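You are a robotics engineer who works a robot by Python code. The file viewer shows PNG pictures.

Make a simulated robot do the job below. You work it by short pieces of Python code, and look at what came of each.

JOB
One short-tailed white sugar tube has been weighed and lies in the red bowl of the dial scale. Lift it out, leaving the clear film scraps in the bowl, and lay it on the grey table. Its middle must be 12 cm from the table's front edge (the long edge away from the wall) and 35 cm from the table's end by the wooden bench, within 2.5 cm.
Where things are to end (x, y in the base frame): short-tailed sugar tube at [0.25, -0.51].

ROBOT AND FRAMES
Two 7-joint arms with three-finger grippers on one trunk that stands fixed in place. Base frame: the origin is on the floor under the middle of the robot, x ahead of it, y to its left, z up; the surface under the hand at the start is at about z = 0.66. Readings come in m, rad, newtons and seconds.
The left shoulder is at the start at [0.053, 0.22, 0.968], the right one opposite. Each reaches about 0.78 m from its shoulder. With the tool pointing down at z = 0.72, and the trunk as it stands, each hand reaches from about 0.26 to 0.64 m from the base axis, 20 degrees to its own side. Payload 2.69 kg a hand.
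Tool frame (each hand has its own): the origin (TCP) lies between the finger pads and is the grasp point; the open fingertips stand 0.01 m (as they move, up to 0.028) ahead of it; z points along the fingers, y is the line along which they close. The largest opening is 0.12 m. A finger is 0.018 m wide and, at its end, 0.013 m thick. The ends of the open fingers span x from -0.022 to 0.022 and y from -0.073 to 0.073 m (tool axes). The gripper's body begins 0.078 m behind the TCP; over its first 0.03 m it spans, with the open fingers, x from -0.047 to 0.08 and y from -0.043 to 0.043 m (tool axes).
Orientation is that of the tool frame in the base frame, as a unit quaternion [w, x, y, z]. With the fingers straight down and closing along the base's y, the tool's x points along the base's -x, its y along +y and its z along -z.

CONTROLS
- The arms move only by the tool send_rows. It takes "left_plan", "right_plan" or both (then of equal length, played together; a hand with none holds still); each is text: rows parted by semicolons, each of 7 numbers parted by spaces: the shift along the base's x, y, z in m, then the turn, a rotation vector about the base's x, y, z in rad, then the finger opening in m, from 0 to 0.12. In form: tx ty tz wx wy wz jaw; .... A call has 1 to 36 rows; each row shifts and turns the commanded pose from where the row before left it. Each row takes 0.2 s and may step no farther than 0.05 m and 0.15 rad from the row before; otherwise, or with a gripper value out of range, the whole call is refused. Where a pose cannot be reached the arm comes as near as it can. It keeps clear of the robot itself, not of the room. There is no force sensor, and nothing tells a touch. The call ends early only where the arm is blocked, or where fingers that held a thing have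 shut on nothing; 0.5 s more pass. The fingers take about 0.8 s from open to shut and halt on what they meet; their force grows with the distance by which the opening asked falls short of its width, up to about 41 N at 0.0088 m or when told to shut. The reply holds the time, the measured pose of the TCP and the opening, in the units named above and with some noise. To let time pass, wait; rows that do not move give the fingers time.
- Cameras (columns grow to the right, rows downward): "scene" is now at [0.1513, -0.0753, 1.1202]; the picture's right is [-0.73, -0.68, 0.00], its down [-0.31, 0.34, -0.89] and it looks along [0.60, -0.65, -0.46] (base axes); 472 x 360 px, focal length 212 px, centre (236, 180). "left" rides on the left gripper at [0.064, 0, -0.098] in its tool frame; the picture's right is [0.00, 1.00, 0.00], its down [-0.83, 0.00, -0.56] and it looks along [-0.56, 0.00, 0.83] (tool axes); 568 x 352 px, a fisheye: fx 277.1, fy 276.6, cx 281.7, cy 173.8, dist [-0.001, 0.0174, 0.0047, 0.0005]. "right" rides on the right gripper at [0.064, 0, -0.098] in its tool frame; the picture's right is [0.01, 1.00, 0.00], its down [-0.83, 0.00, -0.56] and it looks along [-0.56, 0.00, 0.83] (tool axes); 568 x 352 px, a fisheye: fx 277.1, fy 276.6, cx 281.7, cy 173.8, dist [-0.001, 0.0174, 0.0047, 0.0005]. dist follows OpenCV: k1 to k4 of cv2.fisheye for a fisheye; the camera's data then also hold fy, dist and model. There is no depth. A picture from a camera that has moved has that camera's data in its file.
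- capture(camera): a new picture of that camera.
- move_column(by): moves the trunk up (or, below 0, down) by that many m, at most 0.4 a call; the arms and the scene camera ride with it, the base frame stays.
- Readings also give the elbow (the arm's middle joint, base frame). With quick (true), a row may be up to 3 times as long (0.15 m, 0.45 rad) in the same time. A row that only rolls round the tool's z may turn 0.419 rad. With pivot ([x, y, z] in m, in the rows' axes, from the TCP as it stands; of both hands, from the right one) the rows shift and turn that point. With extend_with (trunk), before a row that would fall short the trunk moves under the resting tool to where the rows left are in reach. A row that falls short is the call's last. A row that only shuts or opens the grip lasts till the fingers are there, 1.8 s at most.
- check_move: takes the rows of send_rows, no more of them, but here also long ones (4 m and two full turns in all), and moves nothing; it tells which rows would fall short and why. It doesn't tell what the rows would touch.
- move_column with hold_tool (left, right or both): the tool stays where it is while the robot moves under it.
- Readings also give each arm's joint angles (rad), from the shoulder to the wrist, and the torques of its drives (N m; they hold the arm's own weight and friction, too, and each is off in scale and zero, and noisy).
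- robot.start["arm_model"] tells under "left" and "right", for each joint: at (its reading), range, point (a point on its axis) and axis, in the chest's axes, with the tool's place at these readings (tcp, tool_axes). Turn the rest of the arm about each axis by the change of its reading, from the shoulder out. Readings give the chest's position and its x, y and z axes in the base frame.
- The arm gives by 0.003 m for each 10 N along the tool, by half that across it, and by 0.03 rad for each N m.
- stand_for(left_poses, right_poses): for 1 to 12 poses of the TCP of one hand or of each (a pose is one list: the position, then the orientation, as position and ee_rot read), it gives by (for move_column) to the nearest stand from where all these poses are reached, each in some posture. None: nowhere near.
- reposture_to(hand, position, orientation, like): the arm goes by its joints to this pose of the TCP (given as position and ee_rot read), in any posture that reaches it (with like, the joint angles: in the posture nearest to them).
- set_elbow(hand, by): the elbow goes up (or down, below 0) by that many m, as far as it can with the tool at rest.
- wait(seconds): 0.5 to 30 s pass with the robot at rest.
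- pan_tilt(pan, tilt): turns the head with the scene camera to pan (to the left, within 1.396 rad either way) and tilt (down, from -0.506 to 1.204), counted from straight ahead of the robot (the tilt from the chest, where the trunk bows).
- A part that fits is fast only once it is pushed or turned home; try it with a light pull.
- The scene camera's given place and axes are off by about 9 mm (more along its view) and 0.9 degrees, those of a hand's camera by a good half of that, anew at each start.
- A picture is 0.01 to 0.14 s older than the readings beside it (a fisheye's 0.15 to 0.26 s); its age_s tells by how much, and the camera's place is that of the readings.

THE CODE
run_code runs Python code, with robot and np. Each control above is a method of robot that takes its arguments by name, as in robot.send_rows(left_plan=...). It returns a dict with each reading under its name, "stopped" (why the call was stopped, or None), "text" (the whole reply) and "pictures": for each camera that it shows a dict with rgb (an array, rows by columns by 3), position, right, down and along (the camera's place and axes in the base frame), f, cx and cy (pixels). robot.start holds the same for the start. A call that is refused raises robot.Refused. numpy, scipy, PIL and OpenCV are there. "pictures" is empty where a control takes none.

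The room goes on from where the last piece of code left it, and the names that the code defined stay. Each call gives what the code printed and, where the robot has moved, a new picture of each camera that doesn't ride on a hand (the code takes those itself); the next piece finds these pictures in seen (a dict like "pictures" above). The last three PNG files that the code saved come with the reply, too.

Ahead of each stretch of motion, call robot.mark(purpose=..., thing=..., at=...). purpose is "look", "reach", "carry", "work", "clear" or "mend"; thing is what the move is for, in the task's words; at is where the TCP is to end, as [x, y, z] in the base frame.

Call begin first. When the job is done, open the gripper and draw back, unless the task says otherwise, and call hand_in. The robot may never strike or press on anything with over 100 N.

Request:
begin()

```text
The code runs in /workdir/runs/start0.
time: 0.0
left_position: [0.2779, -0.0421, 1.0868]
left_ee_rot: [0.0, 0.001, 1.0, -0.001]
left_gripper_width: 0.1197
left_joint angles: [2.96, 0.035, 1.67, 1.274, -0.686, -1.892, 1.442]
left_joint torques: [8.54, 4.64, 4.08, -3.52, 0.0, -0.11, 0.09]
left_elbow: [0.2314, 0.1994, 1.2018]
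right_position: [0.2811, -0.4307, 1.0576]
right_ee_rot: [0.001, 0.0, 1.0, 0.0]
right_gripper_width: 0.1201
right_joint angles: [2.96, -0.243, -1.597, 1.559, 0.665, -1.789, -1.435]
right_joint torques: [8.24, -1.81, -4.31, -4.82, -0.21, -0.03, 0.1]
right_elbow: [0.2257, -0.1769, 1.1979]
trunk travel left (down, up): [-0.339, 0.099]
chest position: [0.0367, -0.0003, 0.9756]
chest axes: [[0.8911, -0.0002, -0.4538], [0.0002, 1.0, 0.0], [0.4538, -0.0001, 0.8911]]
head pan, tilt: [-0.822, 0.476]
at 0 s; pictures: scene
```

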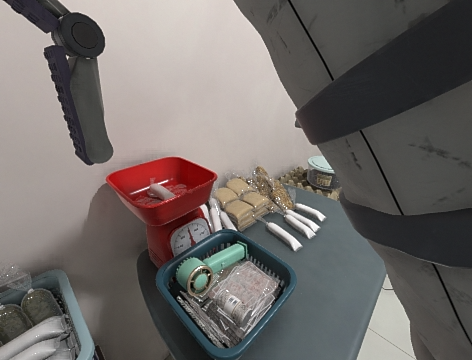

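```python
from PIL import Image
import json
def save(p,name,s=2):
    im=Image.fromarray(p['rgb']); im=im.resize((im.width*s,im.height*s),Image.LANCZOS); im.save(name)
print(robot.start.keys())
print(robot.start['arm_model'])
P0={}
for c in ['scene','left','right']:
    r=robot.capture(camera=c)
    p=r['pictures'][c]; P0[c]=p
    print(c,{k:v for k,v in p.items() if k!='rgb'})
    save(p,c+'0.png',3 if c=='scene' else 2)
```

```text
dict_keys(['stopped', 'text', 'time', 'left_position', 'left_ee_rot', 'left_gripper_width', 'left_joint angles', 'left_joint torques', 'left_elbow', 'right_position', 'right_ee_rot', 'right_gripper_width', 'right_joint angles', 'right_joint torques', 'right_elbow', 'trunk travel left (down, up)', 'chest position', 'chest axes', 'head pan, tilt', 'pictures', 'arm_model'])
{'left': {'at': [2.96025, 0.03456, 1.67011, 1.27444, -0.68661, -1.89176, 1.44112], 'range': [[-1.15192, 2.96706], [-0.40143, 2.56563], [-2.56563, 2.56563], [0.03491, 2.51327], [-2.86234, 2.86234], [-2.00713, 2.00713], [-3.00197, 3.00197]], 'point': [[0.02, 0.1542, 0.0], [0.02, 0.2202, 0.0], [0.0357, 0.2232, 0.0859], [0.0699, 0.2021, 0.2877], [0.0725, 0.1303, 0.3429], [0.0662, -0.0417, 0.4044], [0.0912, -0.0417, 0.3554]], 'axis': [[0.0, -1.0, 0.0], [-0.9836, 0.0, 0.1803], [-0.1802, -0.0345, -0.983], [0.9794, -0.099, -0.1761], [0.0346, 0.941, -0.3365], [-0.8836, -0.1285, -0.4502], [-0.454, 0.0001, 0.891]], 'slides': [False, False, False, False, False, False, False], 'tcp': [0.1663, -0.0417, 0.208], 'tool_axes': [[-0.891, 0.0009, -0.454], [0.0008, 1.0, 0.0003], [0.454, -0.0001, -0.891]]}, 'right': {'at': [2.96008, -0.2433, -1.5968, 1.55893, 0.66549, -1.78809, -1.43536], 'range': [[-1.15192, 2.96706], [-0.40143, 2.56563], [-2.56563, 2.56563], [0.03491, 2.51327], [-2.86234, 2.86234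], [-2.00713, 2.00713], [-3.00197, 3.00197]], 'point': [[0.02, -0.1542, 0.0], [0.02, -0.2202, 0.0], [0.0353, -0.1992, 0.0834], [0.0716, -0.1776, 0.2848], [0.0782, -0.2536, 0.3335], [0.0819, -0.4304, 0.3797], [0.1069, -0.4304, 0.3308]], 'axis': [[0.0, -1.0, 0.0], [0.9836, 0.0, -0.1806], [0.1753, 0.2409, 0.9546], [0.9844, -0.0253, -0.1744], [0.0199, -0.9673, 0.2529], [-0.8824, -0.136, -0.4504], [0.4547, -0.0006, -0.8906]], 'slides': [False, False, False, False, False, False, False], 'tcp': [0.1821, -0.4305, 0.1834], 'tool_axes': [[-0.8906, -0.0009, -0.4547], [-0.0006, 1.0, -0.001], [0.4547, -0.0006, -0.8906]]}}
scene {'position': array([ 0.1513, -0.0753,  1.1202]), 'right': array([-0.7324, -0.6808,  0.    ]), 'down': array([-0.3124,  0.3361, -0.8885]), 'along': array([ 0.6049, -0.6508, -0.4589]), 'f': 212.1, 'cx': 236.0, 'cy': 180.0, 'age_s': 0.044}
left {'position': array([ 0.2142, -0.0418,  1.1849]), 'right': array([ 6.e-03,  1.e+00, -1.e-04]), 'down': array([ 0.8312, -0.005 ,  0.556 ]), 'along': array([ 0.556 , -0.0034, -0.8312]), 'f': 277.1, 'cx': 281.7, 'cy': 173.8, 'fy': 276.6, 'dist': array([-0.001 ,  0.0174,  0.0047,  0.0005]), 'model': 'fisheye', 'age_s': 0.204}
right {'position': array([ 0.2164, -0.4301,  1.1561]), 'right': array([-6.1e-03,  1.0e+00, -2.0e-04]), 'down': array([0.8306, 0.0053, 0.5568]), 'along': array([ 0.5568,  0.0032, -0.8307]), 'f': 277.1, 'cx': 281.7, 'cy': 173.8, 'fy': 276.6, 'dist': array([-0.001 ,  0.0174,  0.0047,  0.0005]), 'model': 'fisheye', 'age_s': 0.218}
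at 0 s; pictures: scene0.png, left0.png, right0.png
```

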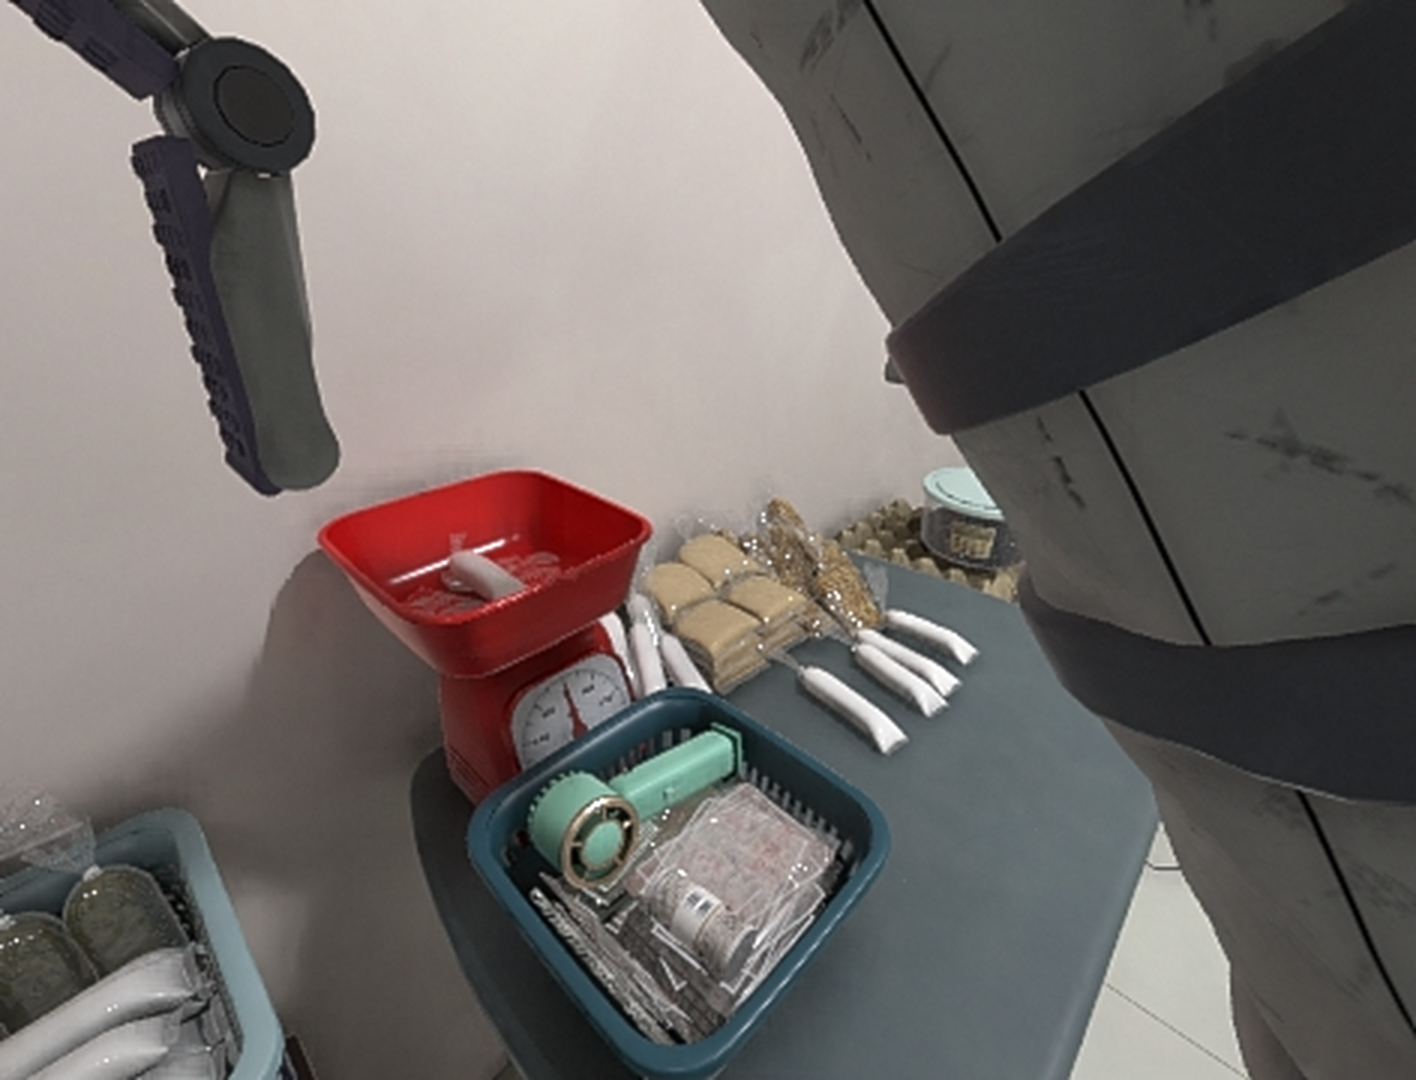

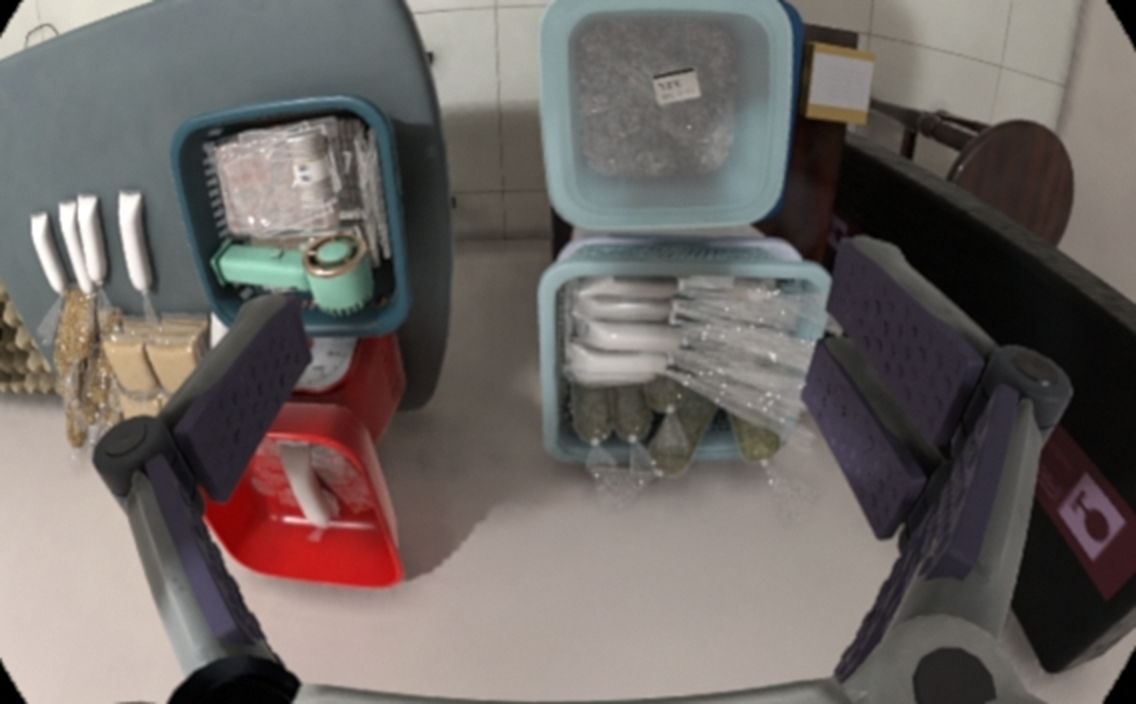

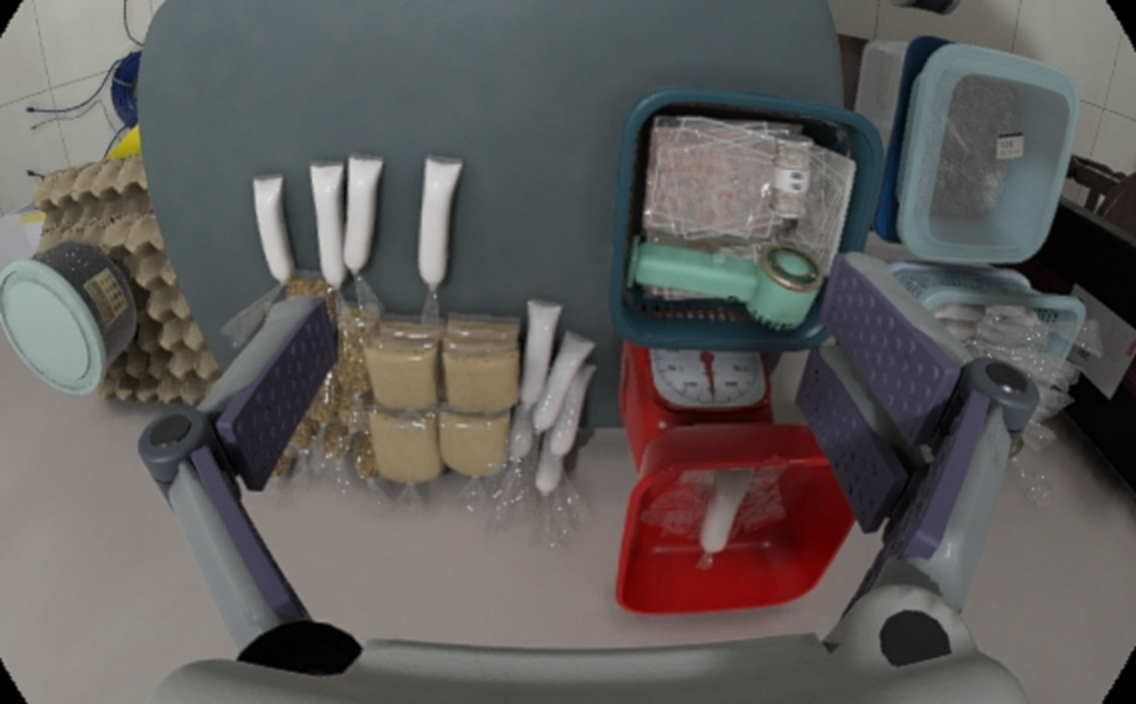

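```python
import cv2
from scipy.spatial.transform import Rotation as Rot
from PIL import ImageDraw
def ray(p,u,v):
    if p.get('model')=='fisheye':
        x=(u-p['cx'])/p['f']; y=(v-p['cy'])/p['fy']; td=np.hypot(x,y); k=p['dist']; t=td
        for _ in range(30):
            t=t-(t*(1+k[0]*t**2+k[1]*t**4+k[2]*t**6+k[3]*t**8)-td)/(1+3*k[0]*t**2+5*k[1]*t**4+7*k[2]*t**6+9*k[3]*t**8)
        s=np.sin(t)/max(td,1e-9); d=np.array([x*s,y*s,np.cos(t)])
    else:
        d=np.array([(u-p['cx'])/p['f'],(v-p['cy'])/p['f'],1])
    d=d[0]*p['right']+d[1]*p['down']+d[2]*p['along']
    return np.array(p['position']),d/np.linalg.norm(d)
def proj(p,X):
    d=np.array(X)-p['position']; x,y,z=d@p['right'],d@p['down'],d@p['along']
    if p.get('model')=='fisheye':
        r=np.hypot(x,y); t=np.arctan2(r,z); k=p['dist']; td=t*(1+k[0]*t**2+k[1]*t**4+k[2]*t**6+k[3]*t**8)
        return np.array([p['cx']+p['f']*td*x/r,p['cy']+p['fy']*td*y/r])
    return np.array([p['cx']+p['f']*x/z,p['cy']+p['f']*y/z])
def tri(obs):
    A=np.zeros((3,3));b=np.zeros(3)
    for p,u,v in obs:
        o,d=ray(p,u,v); M=np.eye(3)-np.outer(d,d); A+=M;b+=M@o
    X=np.linalg.solve(A,b)
    return X.round(4),[ (proj(p,X)-[u,v]).round(1) for p,u,v in obs]
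def onz(p,u,v,z):
    o,d=ray(p,u,v); return (o+d*(z-o[2])/d[2]).round(4)
def crop(p,box,name,s=8,pts=[]):
    im=Image.fromarray(p['rgb']).crop(box); im=im.resize((im.width*s,im.height*s),Image.BICUBIC)
    d=ImageDraw.Draw(im)
    for u in range((box[0]+9)//10*10,box[2],10):
        x=(u-box[0]+.5)*s; d.line([x,0,x,8],fill='yellow'); d.text((x+2,8),str(u),fill='yellow')
    for v in range((box[1]+9)//10*10,box[3],10):
        y=(v-box[1]+.5)*s; d.line([0,y,8,y],fill='yellow'); d.text((10,y-5),str(v),fill='yellow')
    for X in pts:
        u,v=proj(p,X); x=(u-box[0]+.5)*s; y=(v-box[1]+.5)*s; d.ellipse([x-3,y-3,x+3,y+3],outline='cyan')
    im.save(name)
crop(P0['scene'],(100,145,230,235),'a.png')
crop(P0['left'],(95,190,215,300),'b.png')
crop(P0['right'],(300,200,440,315),'c.png')
```

```text
at 0 s; pictures: a.png, b.png, c.png
```

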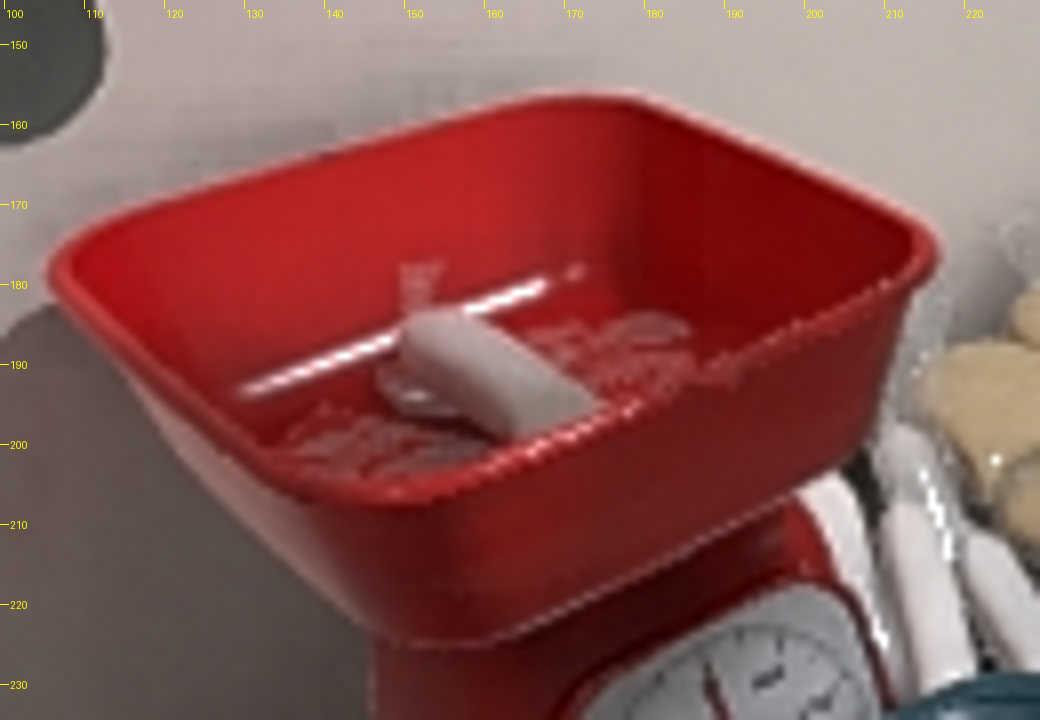

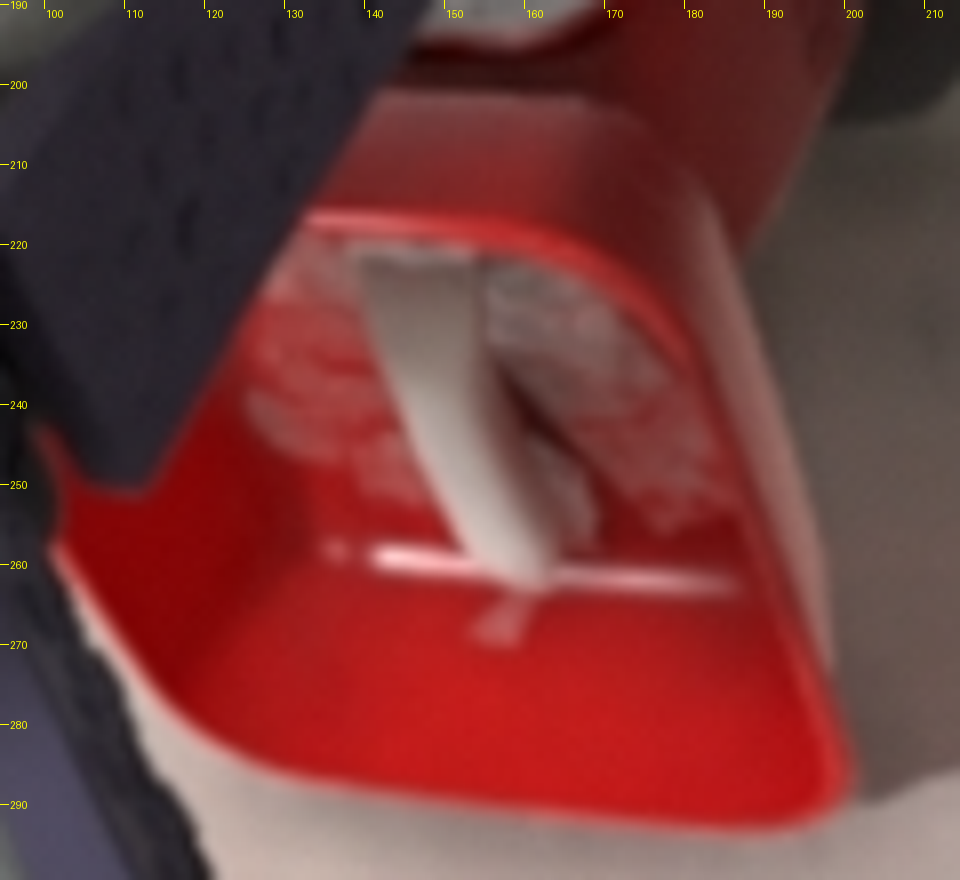

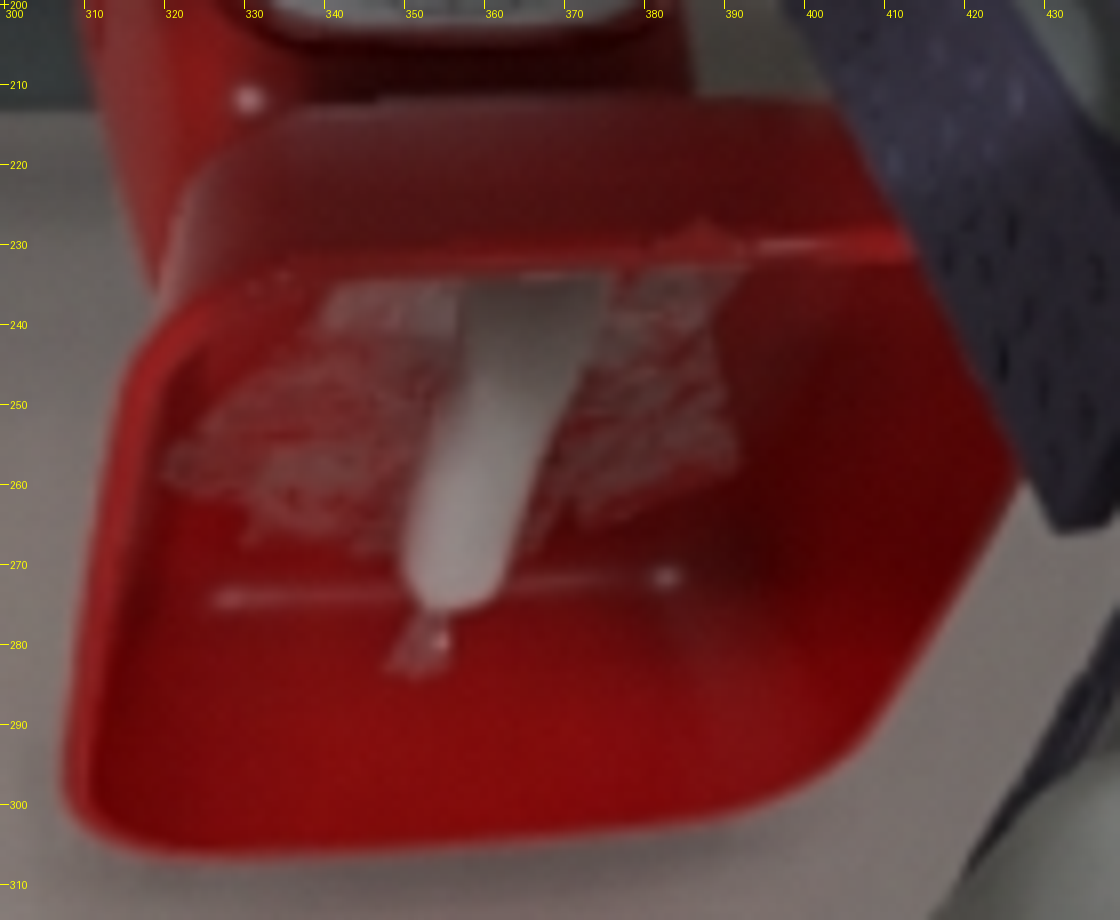

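```python
S,L,R=P0['scene'],P0['left'],P0['right']
print('neck',tri([(S,151.5,184),(L,160,263),(R,354,275.5)]), tri([(L,160,263),(R,354,275.5)]))
print('tail',tri([(S,152,177.5),(L,156.5,269.5),(R,351.5,283.5)]))
print('seam',tri([(L,146,221),(R,366,233)]))
print('mid',tri([(S,161,190),(L,151,240),(R,360.5,253)]))
crop(S,(200,160,345,265),'a.png')
crop(L,(0,80,140,200),'b.png')
crop(R,(110,60,310,200),'c.png',6)
```

```text
neck (array([ 0.6507, -0.2898,  0.8565]), [array([ 1.7, -1.7]), array([ 2.7, -1.3]), array([0.1, 0.4])]) (array([ 0.6451, -0.2921,  0.862 ]), [array([ 0.1, -1. ]), array([-0. ,  1.1])])
tail (array([ 0.6562, -0.2961,  0.8709]), [array([ 1.4, -1.4]), array([ 2.3, -1.1]), array([0.1, 0.3])])
seam (array([ 0.538 , -0.2902,  0.8514]), [array([ 0. , -0.5]), array([-0. ,  0.6])])
mid (array([ 0.5876, -0.288 ,  0.8566]), [array([4.2, 0.7]), array([3.1, 1.2]), array([1.4, 2.2])])
at 0 s; pictures: a.png, b.png, c.png
```

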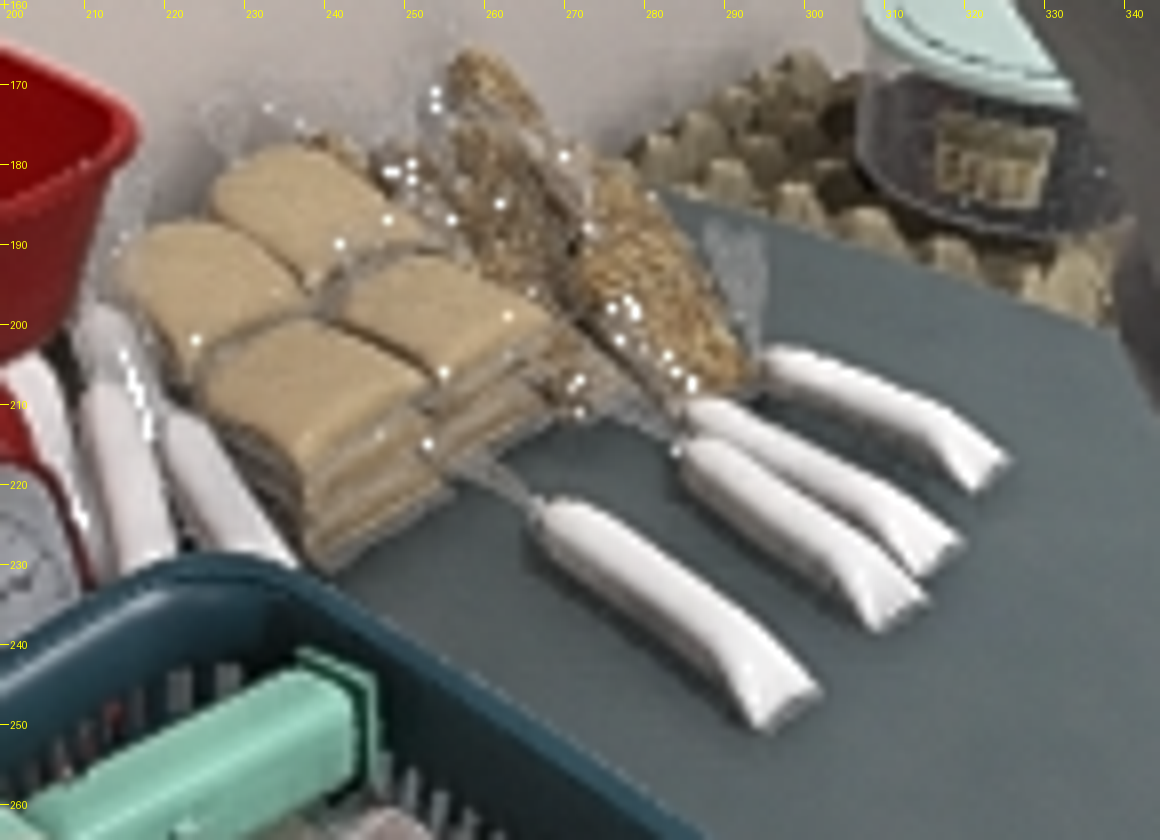

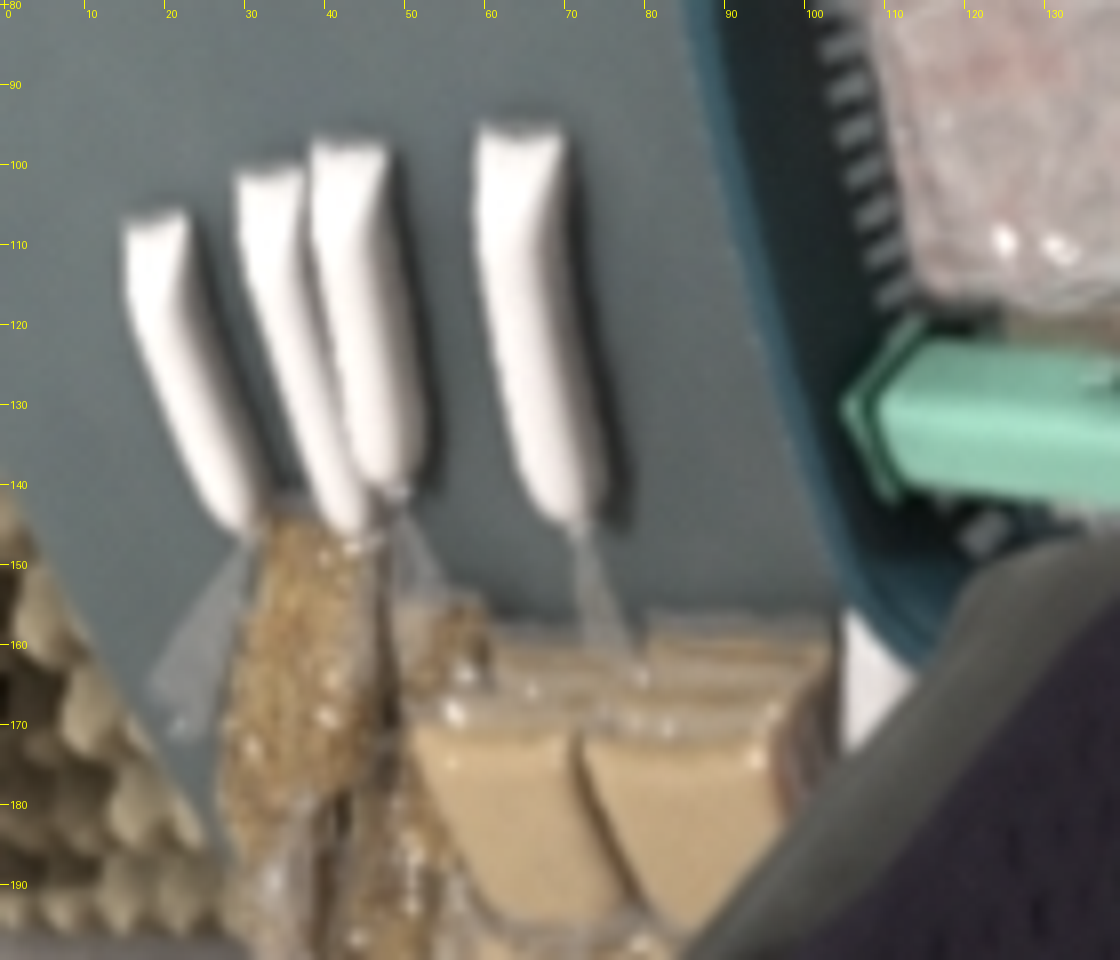

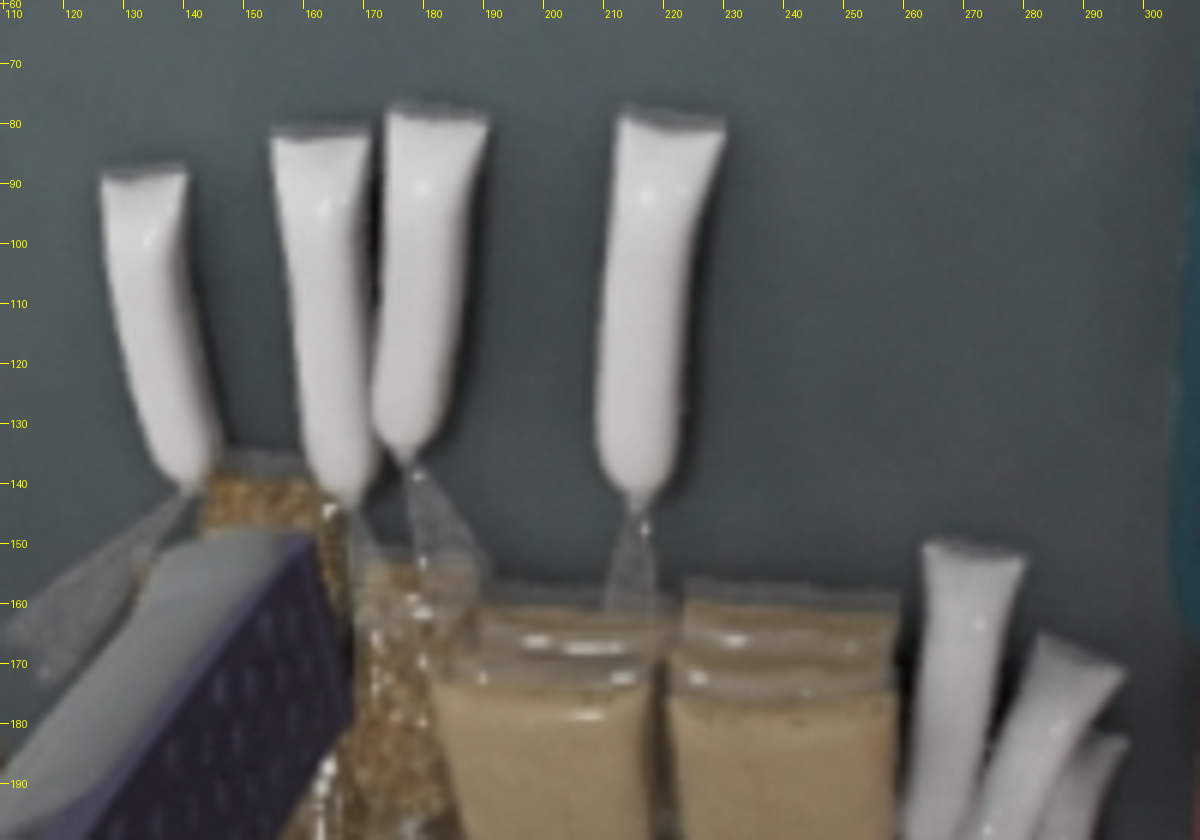

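```python
for nm,o in dict(
 a=[(S,294.5,250.5),(L,69.8,96),(R,230,81)],
 b=[(S,301.5,245),(L,59.5,95.5),(R,213,79)],
 c=[(S,266.5,223.5),(L,71.5,145.5),(R,215.7,144)],
 d=[(S,309,238),(L,47.8,97.7),(R,190.5,79.5)],
 e=[(S,321,220.5),(L,22.5,106),(R,140.3,88.3)],
 f=[(S,294,204.5),(L,30.5,147),(R,141,141)]).items():
    print(nm,tri(o),tri(o[1:]))
def ortho(p,z,xr,yr,res=0.001):
    xs=np.arange(xr[1],xr[0],-res); ys=np.arange(yr[1],yr[0],-res)
    X,Y=np.meshgrid(xs,ys,indexing='ij'); D=np.stack([X,Y,np.full_like(X,z)],-1)-p['position']
    x,y,zz=D@p['right'],D@p['down'],D@p['along']
    if p.get('model')=='fisheye':
        r=np.hypot(x,y); t=np.arctan2(r,zz); k=p['dist']; td=t*(1+k[0]*t**2+k[1]*t**4+k[2]*t**6+k[3]*t**8)
        u=p['cx']+p['f']*td*x/r; v=p['cy']+p['fy']*td*y/r
    else:
        u=p['cx']+p['f']*x/zz; v=p['cy']+p['f']*y/zz; u[zz<0]=-10
    im=Image.fromarray(cv2.remap(p['rgb'],u.astype('f4'),v.astype('f4'),cv2.INTER_CUBIC))
    d=ImageDraw.Draw(im)
    for xx in np.arange(np.ceil(xr[0]/.05)*.05,xr[1],.05):
        r=(xr[1]-xx)/res; d.line([0,r,10,r],fill='yellow'); d.text((12,r-5),'%.2f'%xx,fill='yellow')
        for yy in np.arange(np.ceil(yr[0]/.05)*.05,yr[1],.05):
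            c=(yr[1]-yy)/res; d.ellipse([c-1,r-1,c+1,r+1],fill='yellow')
    for yy in np.arange(np.ceil(yr[0]/.05)*.05,yr[1],.05):
        c=(yr[1]-yy)/res; d.line([c,0,c,10],fill='yellow'); d.text((c-12,12),'%.2f'%yy,fill='yellow')
    return im
def side(ims,name):
    W=sum(i.width for i in ims); H=max(i.height for i in ims); o=Image.new('RGB',(W,H)); x=0
    for i in ims: o.paste(i,(x,0)); x+=i.width
    o.save(name)
side([ortho(p,0.66,(0.05,0.8),(-0.9,-0.05),0.0015) for p in (S,L,R)],'a.png')
side([ortho(p,0.91,(0.42,0.75),(-0.45,-0.13),0.0006) for p in (S,L,R)],'b.png')
```

```text
a (array([ 0.3379, -0.5235,  0.6673]), [array([-0.2, -3.5]), array([ 3.3, -1.2]), array([-0.5, -2.4])]) (array([ 0.3368, -0.5196,  0.6841]), [array([0.1, 0.6]), array([-0. , -0.7])])
b (array([ 0.332 , -0.5541,  0.6702]), [array([-0.1, -3.3]), array([ 3.3, -1. ]), array([-0.5, -2.4])]) (array([ 0.3306, -0.5489,  0.6875]), [array([0.1, 0.7]), array([-0. , -0.9])])
c (array([ 0.4613, -0.5596,  0.6779]), [array([ 0.4, -3.4]), array([ 3.5, -1.2]), array([-0.4, -2.4])]) (array([ 0.4557, -0.5541,  0.697 ]), [array([0. , 0.4]), array([ 0. , -0.5])])
d (array([ 0.3307, -0.5976,  0.6694]), [array([-0.5, -3.3]), array([ 3.1, -1.5]), array([-0.7, -2.3])]) (array([ 0.3296, -0.5903,  0.688 ]), [array([0. , 0.4]), array([-0. , -0.5])])
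e (array([ 0.3387, -0.7039,  0.6715]), [array([-0.3, -3. ]), array([ 3.1, -1.3]), array([-0.8, -2.3])]) (array([ 0.3363, -0.6906,  0.6933]), [array([0.1, 0.5]), array([-0. , -0.7])])
f (array([ 0.4534, -0.7261,  0.6766]), [array([ 0.1, -3.3]), array([ 3.4, -2.3]), array([-0.6, -1.2])]) (array([ 0.4456, -0.7104,  0.7017]), [array([-0. , -0.6]), array([-0. ,  0.8])])
at 0 s; pictures: a.png, b.png
```

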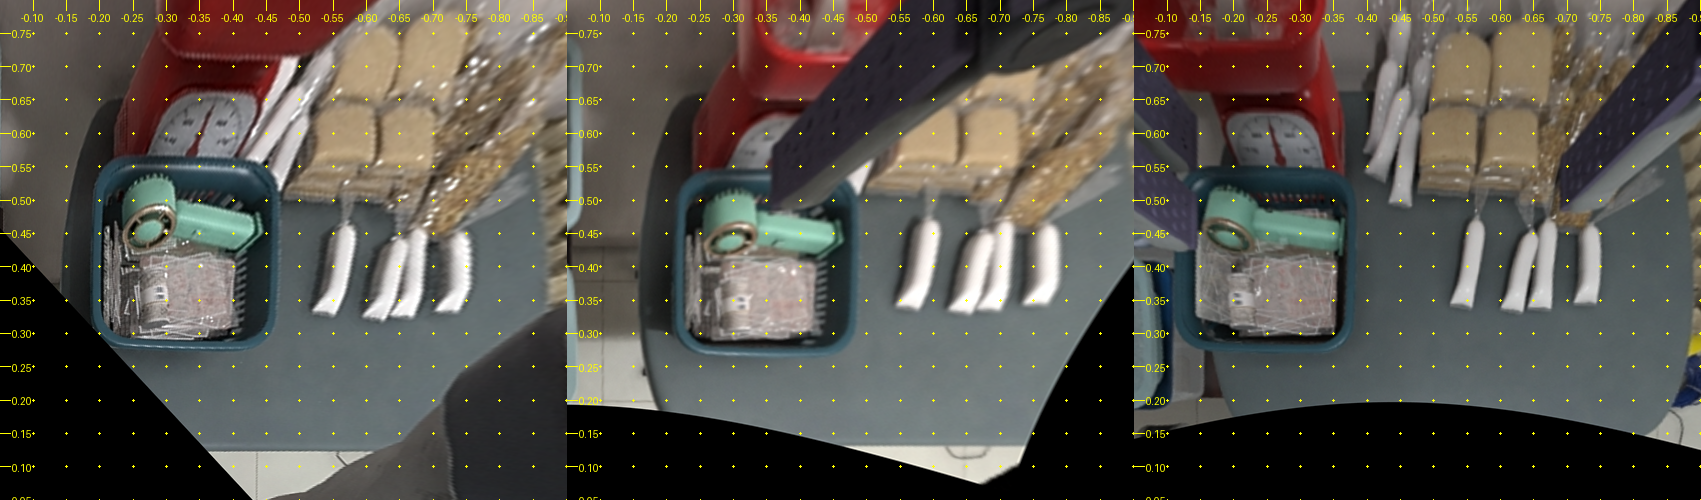

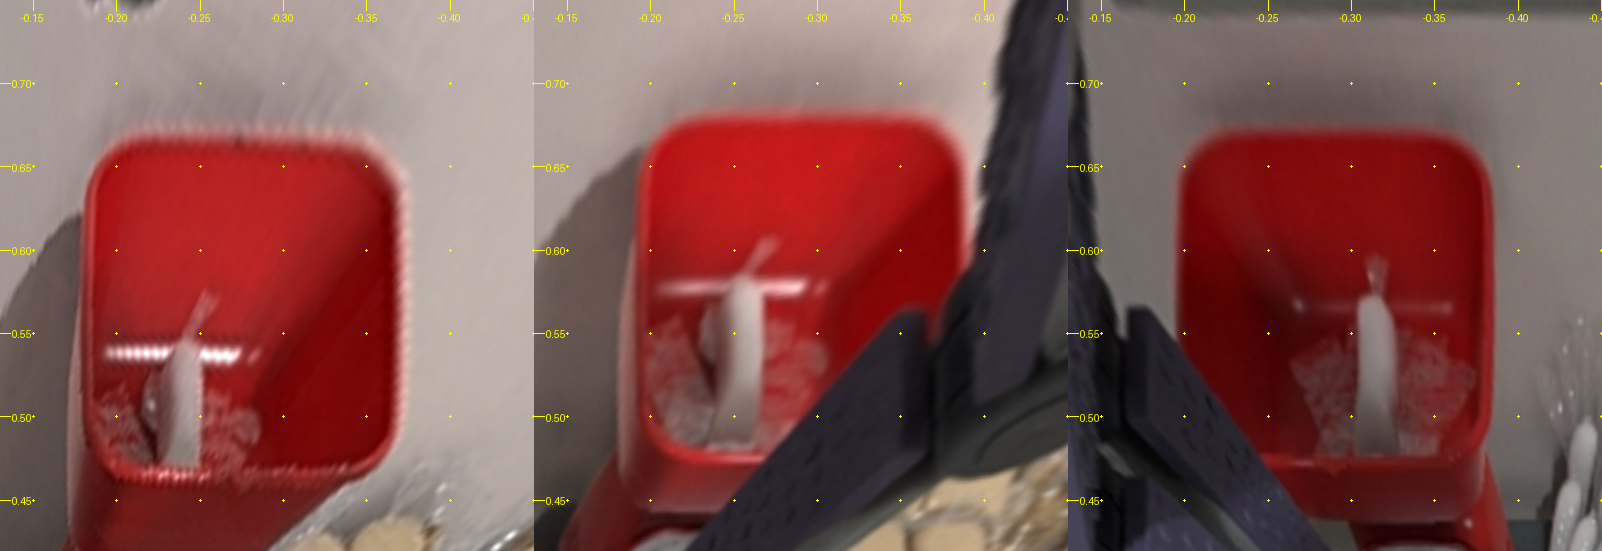

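```python
def rows(l): return '; '.join(' '.join('%.5f'%x for x in r) for r in l)
r=robot.check_move(right_plan=rows([[0.305,0.14,-0.075,0,0,0,0.055],[0.005,0,-0.12,0,0,0,0.055],[0,0,0.11,0,0,0,0.02],[-0.2,-0.19,-0.05,0,0,0,0.02],[-0.14,-0.03,-0.13,0,0,0,0.02],[0,0,-0.11,0,0,0,0.02]]))
print(r['text'])
print(robot.stand_for(right_poses=[[0.59,-0.29,0.98,0,0,1,0],[0.59,-0.29,0.865,0,0,1,0],[0.25,-0.51,0.685,0,0,1,0]])['text'])
```

```text
right hand would fall short: row 1, 2, 3 (row 1: the arm is stretched; short by 0.034 m and 0.0 rad; another posture of the arm reaches the last pose; with extend_with the robot looks for a place from which the rows are in reach)
by: None
at 0 s; pictures: scene
```

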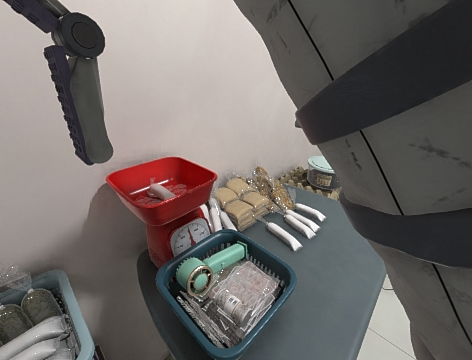

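```python
def quat(th,yaw=0):
    Rm=Rot.from_rotvec([0,0,yaw])*Rot.from_rotvec([0,-th,0])*Rot.from_quat([0,1,0,0]); q=Rm.as_quat(); return [q[3],q[0],q[1],q[2]]
p0=np.array(robot.start['right_position'])
for deg in (0,5,10,15,20):
    th=np.radians(deg)
    for T in ([0.59,-0.29,0.865],[0.57,-0.29,0.97]):
        r=robot.check_move(right_plan=rows([list(np.array(T)-p0)+[0,-th,0,0.055]]))
        print(deg,T,r['text'],'|',robot.stand_for(right_poses=[T+quat(th)])['text'])
print(robot.stand_for(right_poses=[[0.25,-0.51,0.685,0,0,1,0]])['text'])
```

```text
0 [0.59, -0.29, 0.865] every row is in reach | by: None
0 [0.57, -0.29, 0.97] right hand would fall short: row 1 (row 1: the arm is stretched; short by 0.005 m and 0.0 rad; the last pose is in reach with the trunk moved by 0.05 m; with extend_with the robot looks for a place from which the rows are in reach) | by: None
5 [0.59, -0.29, 0.865] every row is in reach | by: None
5 [0.57, -0.29, 0.97] every row is in reach | by: None
10 [0.59, -0.29, 0.865] every row is in reach | by: 0.0
10 [0.57, -0.29, 0.97] every row is in reach | by: 0.0
15 [0.59, -0.29, 0.865] right hand would fall short: row 1 (row 1: the arm would meet the other arm; short by 0.206 m and 0.14 rad; another posture of the arm reaches the last pose; with extend_with the robot looks for a place from which the rows are in reach) | by: 0.0
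15 [0.57, -0.29, 0.97] every row is in reach | by: 0.0
20 [0.59, -0.29, 0.865] right hand would fall short: row 1 (row 1: the arm would meet the other arm; short by 0.235 m and 0.209 rad; another posture of the arm reaches the last pose; with extend_with the robot looks for a place from which the rows are in reach) | by: 0.0
20 [0.57, -0.29, 0.97] right hand would fall short: row 1 (row 1: the arm would meet the other arm; short by 0.171 m and 0.192 rad; another posture of the arm reaches the last pose; with extend_with the robot looks for a place from which the rows are in reach) | by: 0.0
by: 0.0
at 0 s; pictures: scene
```

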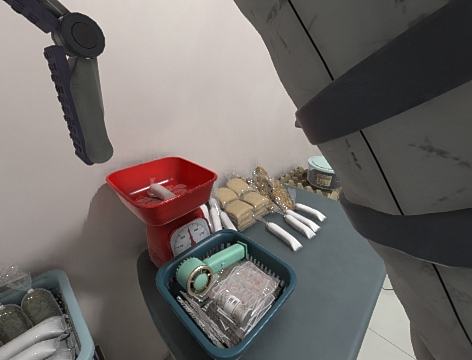

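```python
th=np.radians(8)
W=[[0.575,-0.29,0.965],[0.588,-0.29,0.87],[0.575,-0.29,0.975],[0.42,-0.43,0.96],[0.25,-0.51,0.78],[0.25,-0.51,0.69],[0.24,-0.51,0.82]]
l=[];p=p0
for i,w in enumerate(W):
    l.append(list(np.array(w)-p)+[0,-th if i==0 else 0,0,0.05]); p=np.array(w)
print(robot.check_move(right_plan=rows(l))['text'])
```

```text
every row is in reach
at 0 s; pictures: scene
```

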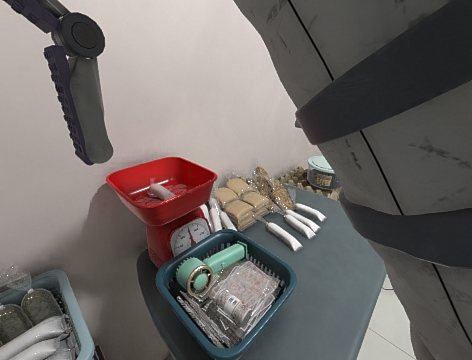

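```python
def ease(n):
    t=np.linspace(0,1,n+1); return (1-np.cos(np.pi*t))/2
def line(d,w,j0,j1,n):
    s=ease(n); return [list(np.array(d)*(s[i+1]-s[i]))+list(np.array(w)*(s[i+1]-s[i]))+[j0+(j1-j0)*s[i+1]] for i in range(n)]
cmd=np.array([0.573,-0.29,0.965])
l=line(cmd-p0,[0,-th,0],0.12,0.05,13)
c=robot.check_move(right_plan=rows(l))['text']; print(c)
if c.startswith('every'):
    robot.mark(purpose='reach',thing='short-tailed sugar tube',at=[0.588,-0.29,0.875])
    r=robot.send_rows(right_plan=rows(l)); print(r['text'])
    r1=robot.capture(camera='right'); R1=r1['pictures']['right']
    L1=robot.capture(camera='left')['pictures']['left']; S1=robot.capture(camera='scene')['pictures']['scene']
    save(R1,'a.png',2); save(L1,'b.png',2); save(S1,'c.png',2)
```

```text
every row is in reach
time: 3.0
left_position: [0.2778, -0.042, 1.0869]
left_ee_rot: [0.0, 0.001, 1.0, -0.001]
left_gripper_width: 0.1197
left_joint angles: [2.962, 0.033, 1.67, 1.272, -0.686, -1.894, 1.44]
left_joint torques: [7.93, 3.95, 4.26, -3.91, 0.0, -0.14, 0.06]
left_elbow: [0.2314, 0.1994, 1.2018]
right_position: [0.5719, -0.2896, 0.9639]
right_ee_rot: [0.068, 0.001, 0.998, -0.002]
right_gripper_width: 0.051
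right_joint angles: [2.7, -0.159, -0.862, 0.782, 0.785, -1.564, -0.428]
right_joint torques: [14.85, -0.08, -2.85, -4.74, -0.06, 0.27, 0.07]
right_elbow: [0.292, -0.1971, 1.13]
right joints allow a turn about the tool's z of: [3.491, -2.793]
trunk travel left (down, up): [-0.339, 0.099]
chest position: [0.0367, -0.0002, 0.9753]
chest axes: [[0.8908, 0.0, -0.4544], [0.0, 1.0, -0.0001], [0.4544, 0.0001, 0.8908]]
head pan, tilt: [-0.822, 0.476]
at 3 s; pictures: scene, a.png, b.png, c.png
```

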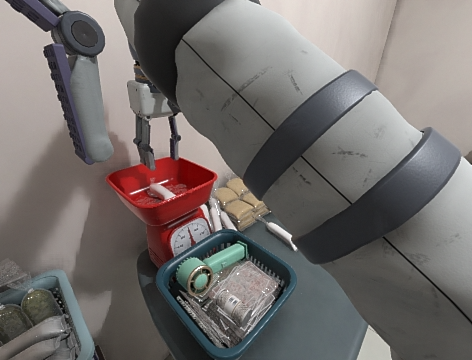

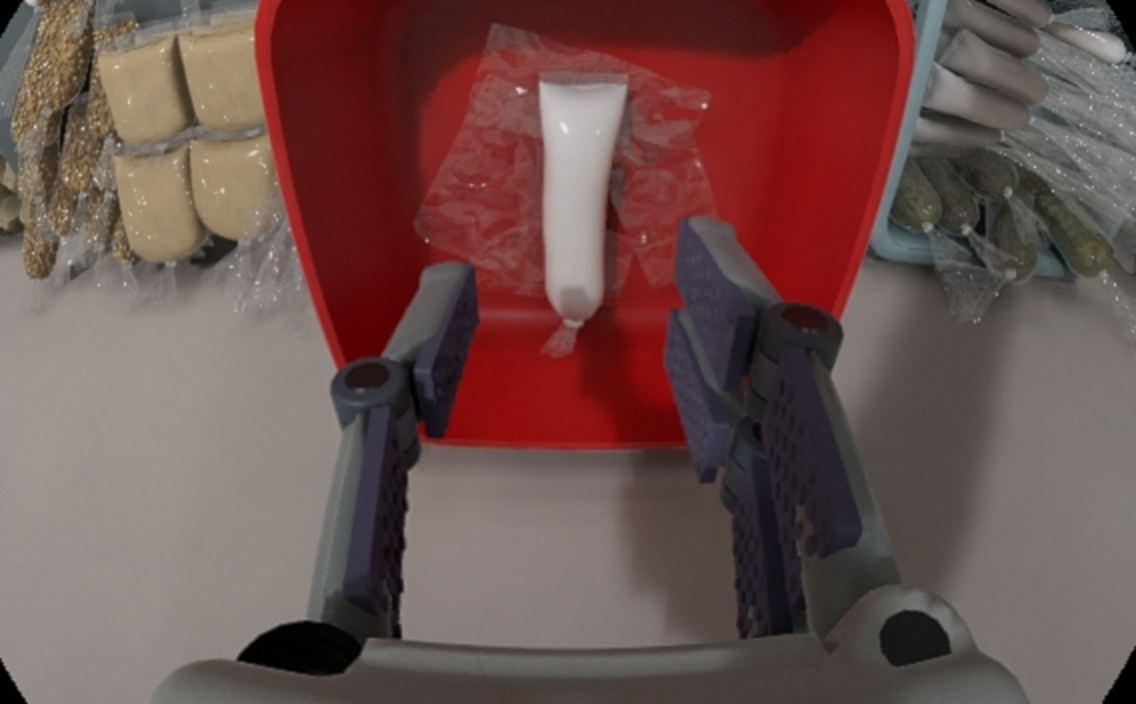

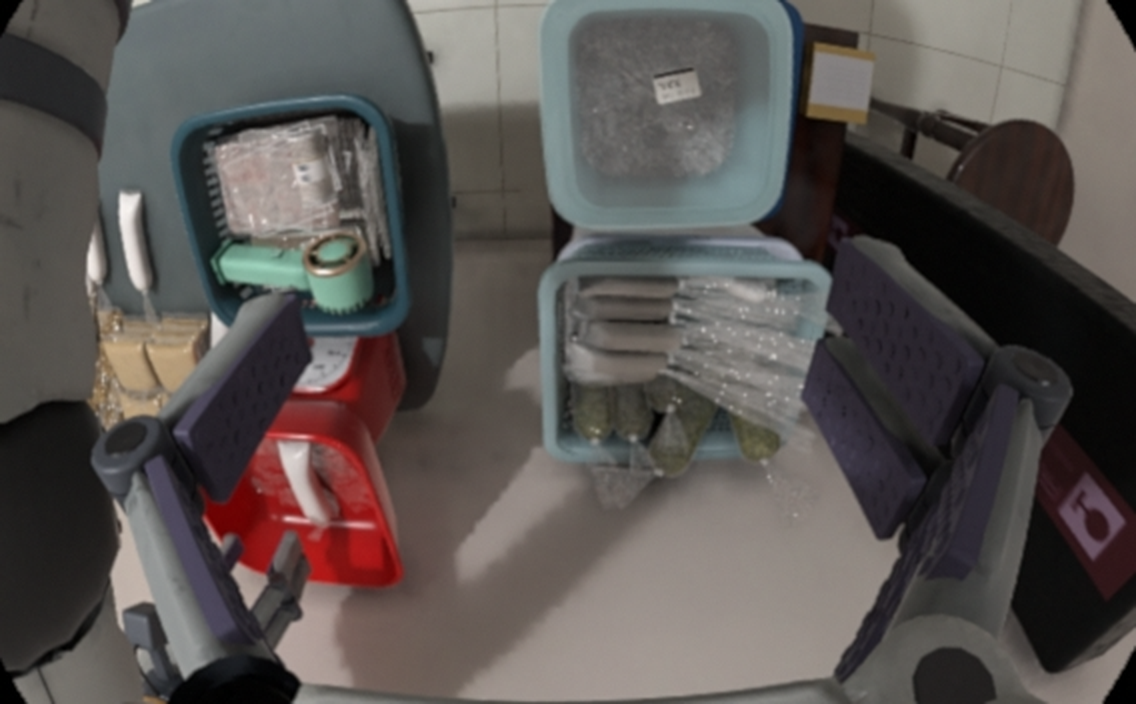

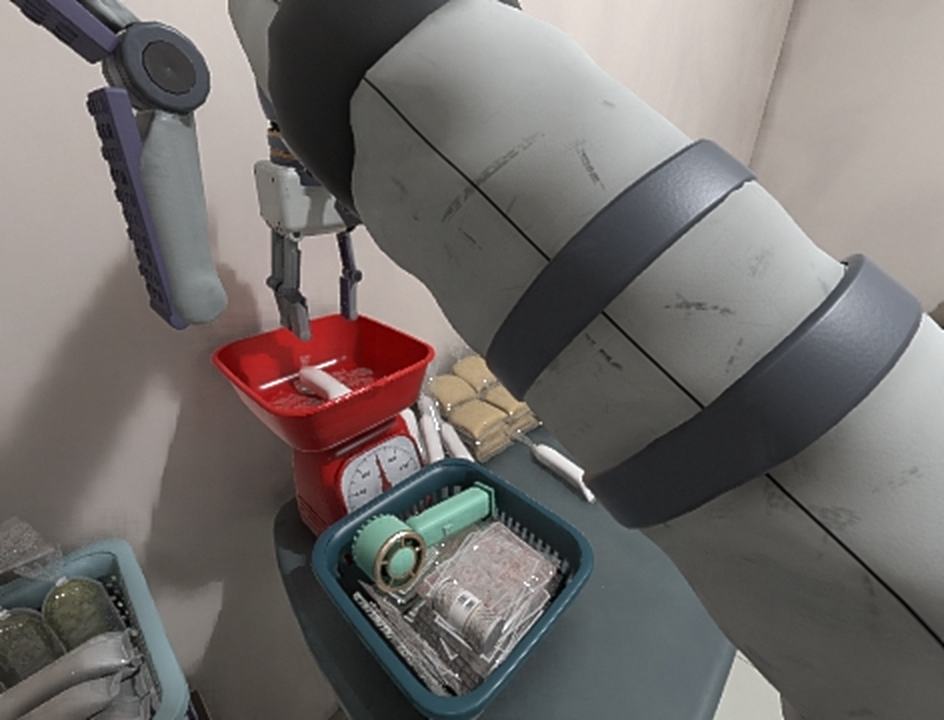

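```python
def avg(cam,n=6):
    ps=[robot.capture(camera=cam) for _ in range(n)]
    p=dict(ps[-1]['pictures'][cam]); p['rgb']=np.mean([q['pictures'][cam]['rgb'] for q in ps],0).round().astype('u1')
    for k in ('position','right','down','along'): p[k]=np.mean([q['pictures'][cam][k] for q in ps],0)
    return p,ps[-1]
R1,r1=avg('right',3); print(r1['text']); print({k:v for k,v in R1.items() if k!='rgb'})
crop(R1,(195,0,375,190),'a.png',6)
crop(S1,(115,110,215,215),'b.png',9)
crop(L1,(90,200,210,320),'c.png',8)
```

```text
taken
{'position': array([ 0.4947, -0.2901,  1.0538]), 'right': array([-0.0015,  1.    , -0.0034]), 'down': array([0.7479, 0.0034, 0.6638]), 'along': array([ 0.6638, -0.0016, -0.748 ]), 'f': 277.1, 'cx': 281.7, 'cy': 173.8, 'fy': 276.6, 'dist': array([-0.001 ,  0.0174,  0.0047,  0.0005]), 'model': 'fisheye', 'age_s': 0.212}
at 3 s; pictures: a.png, b.png, c.png
```

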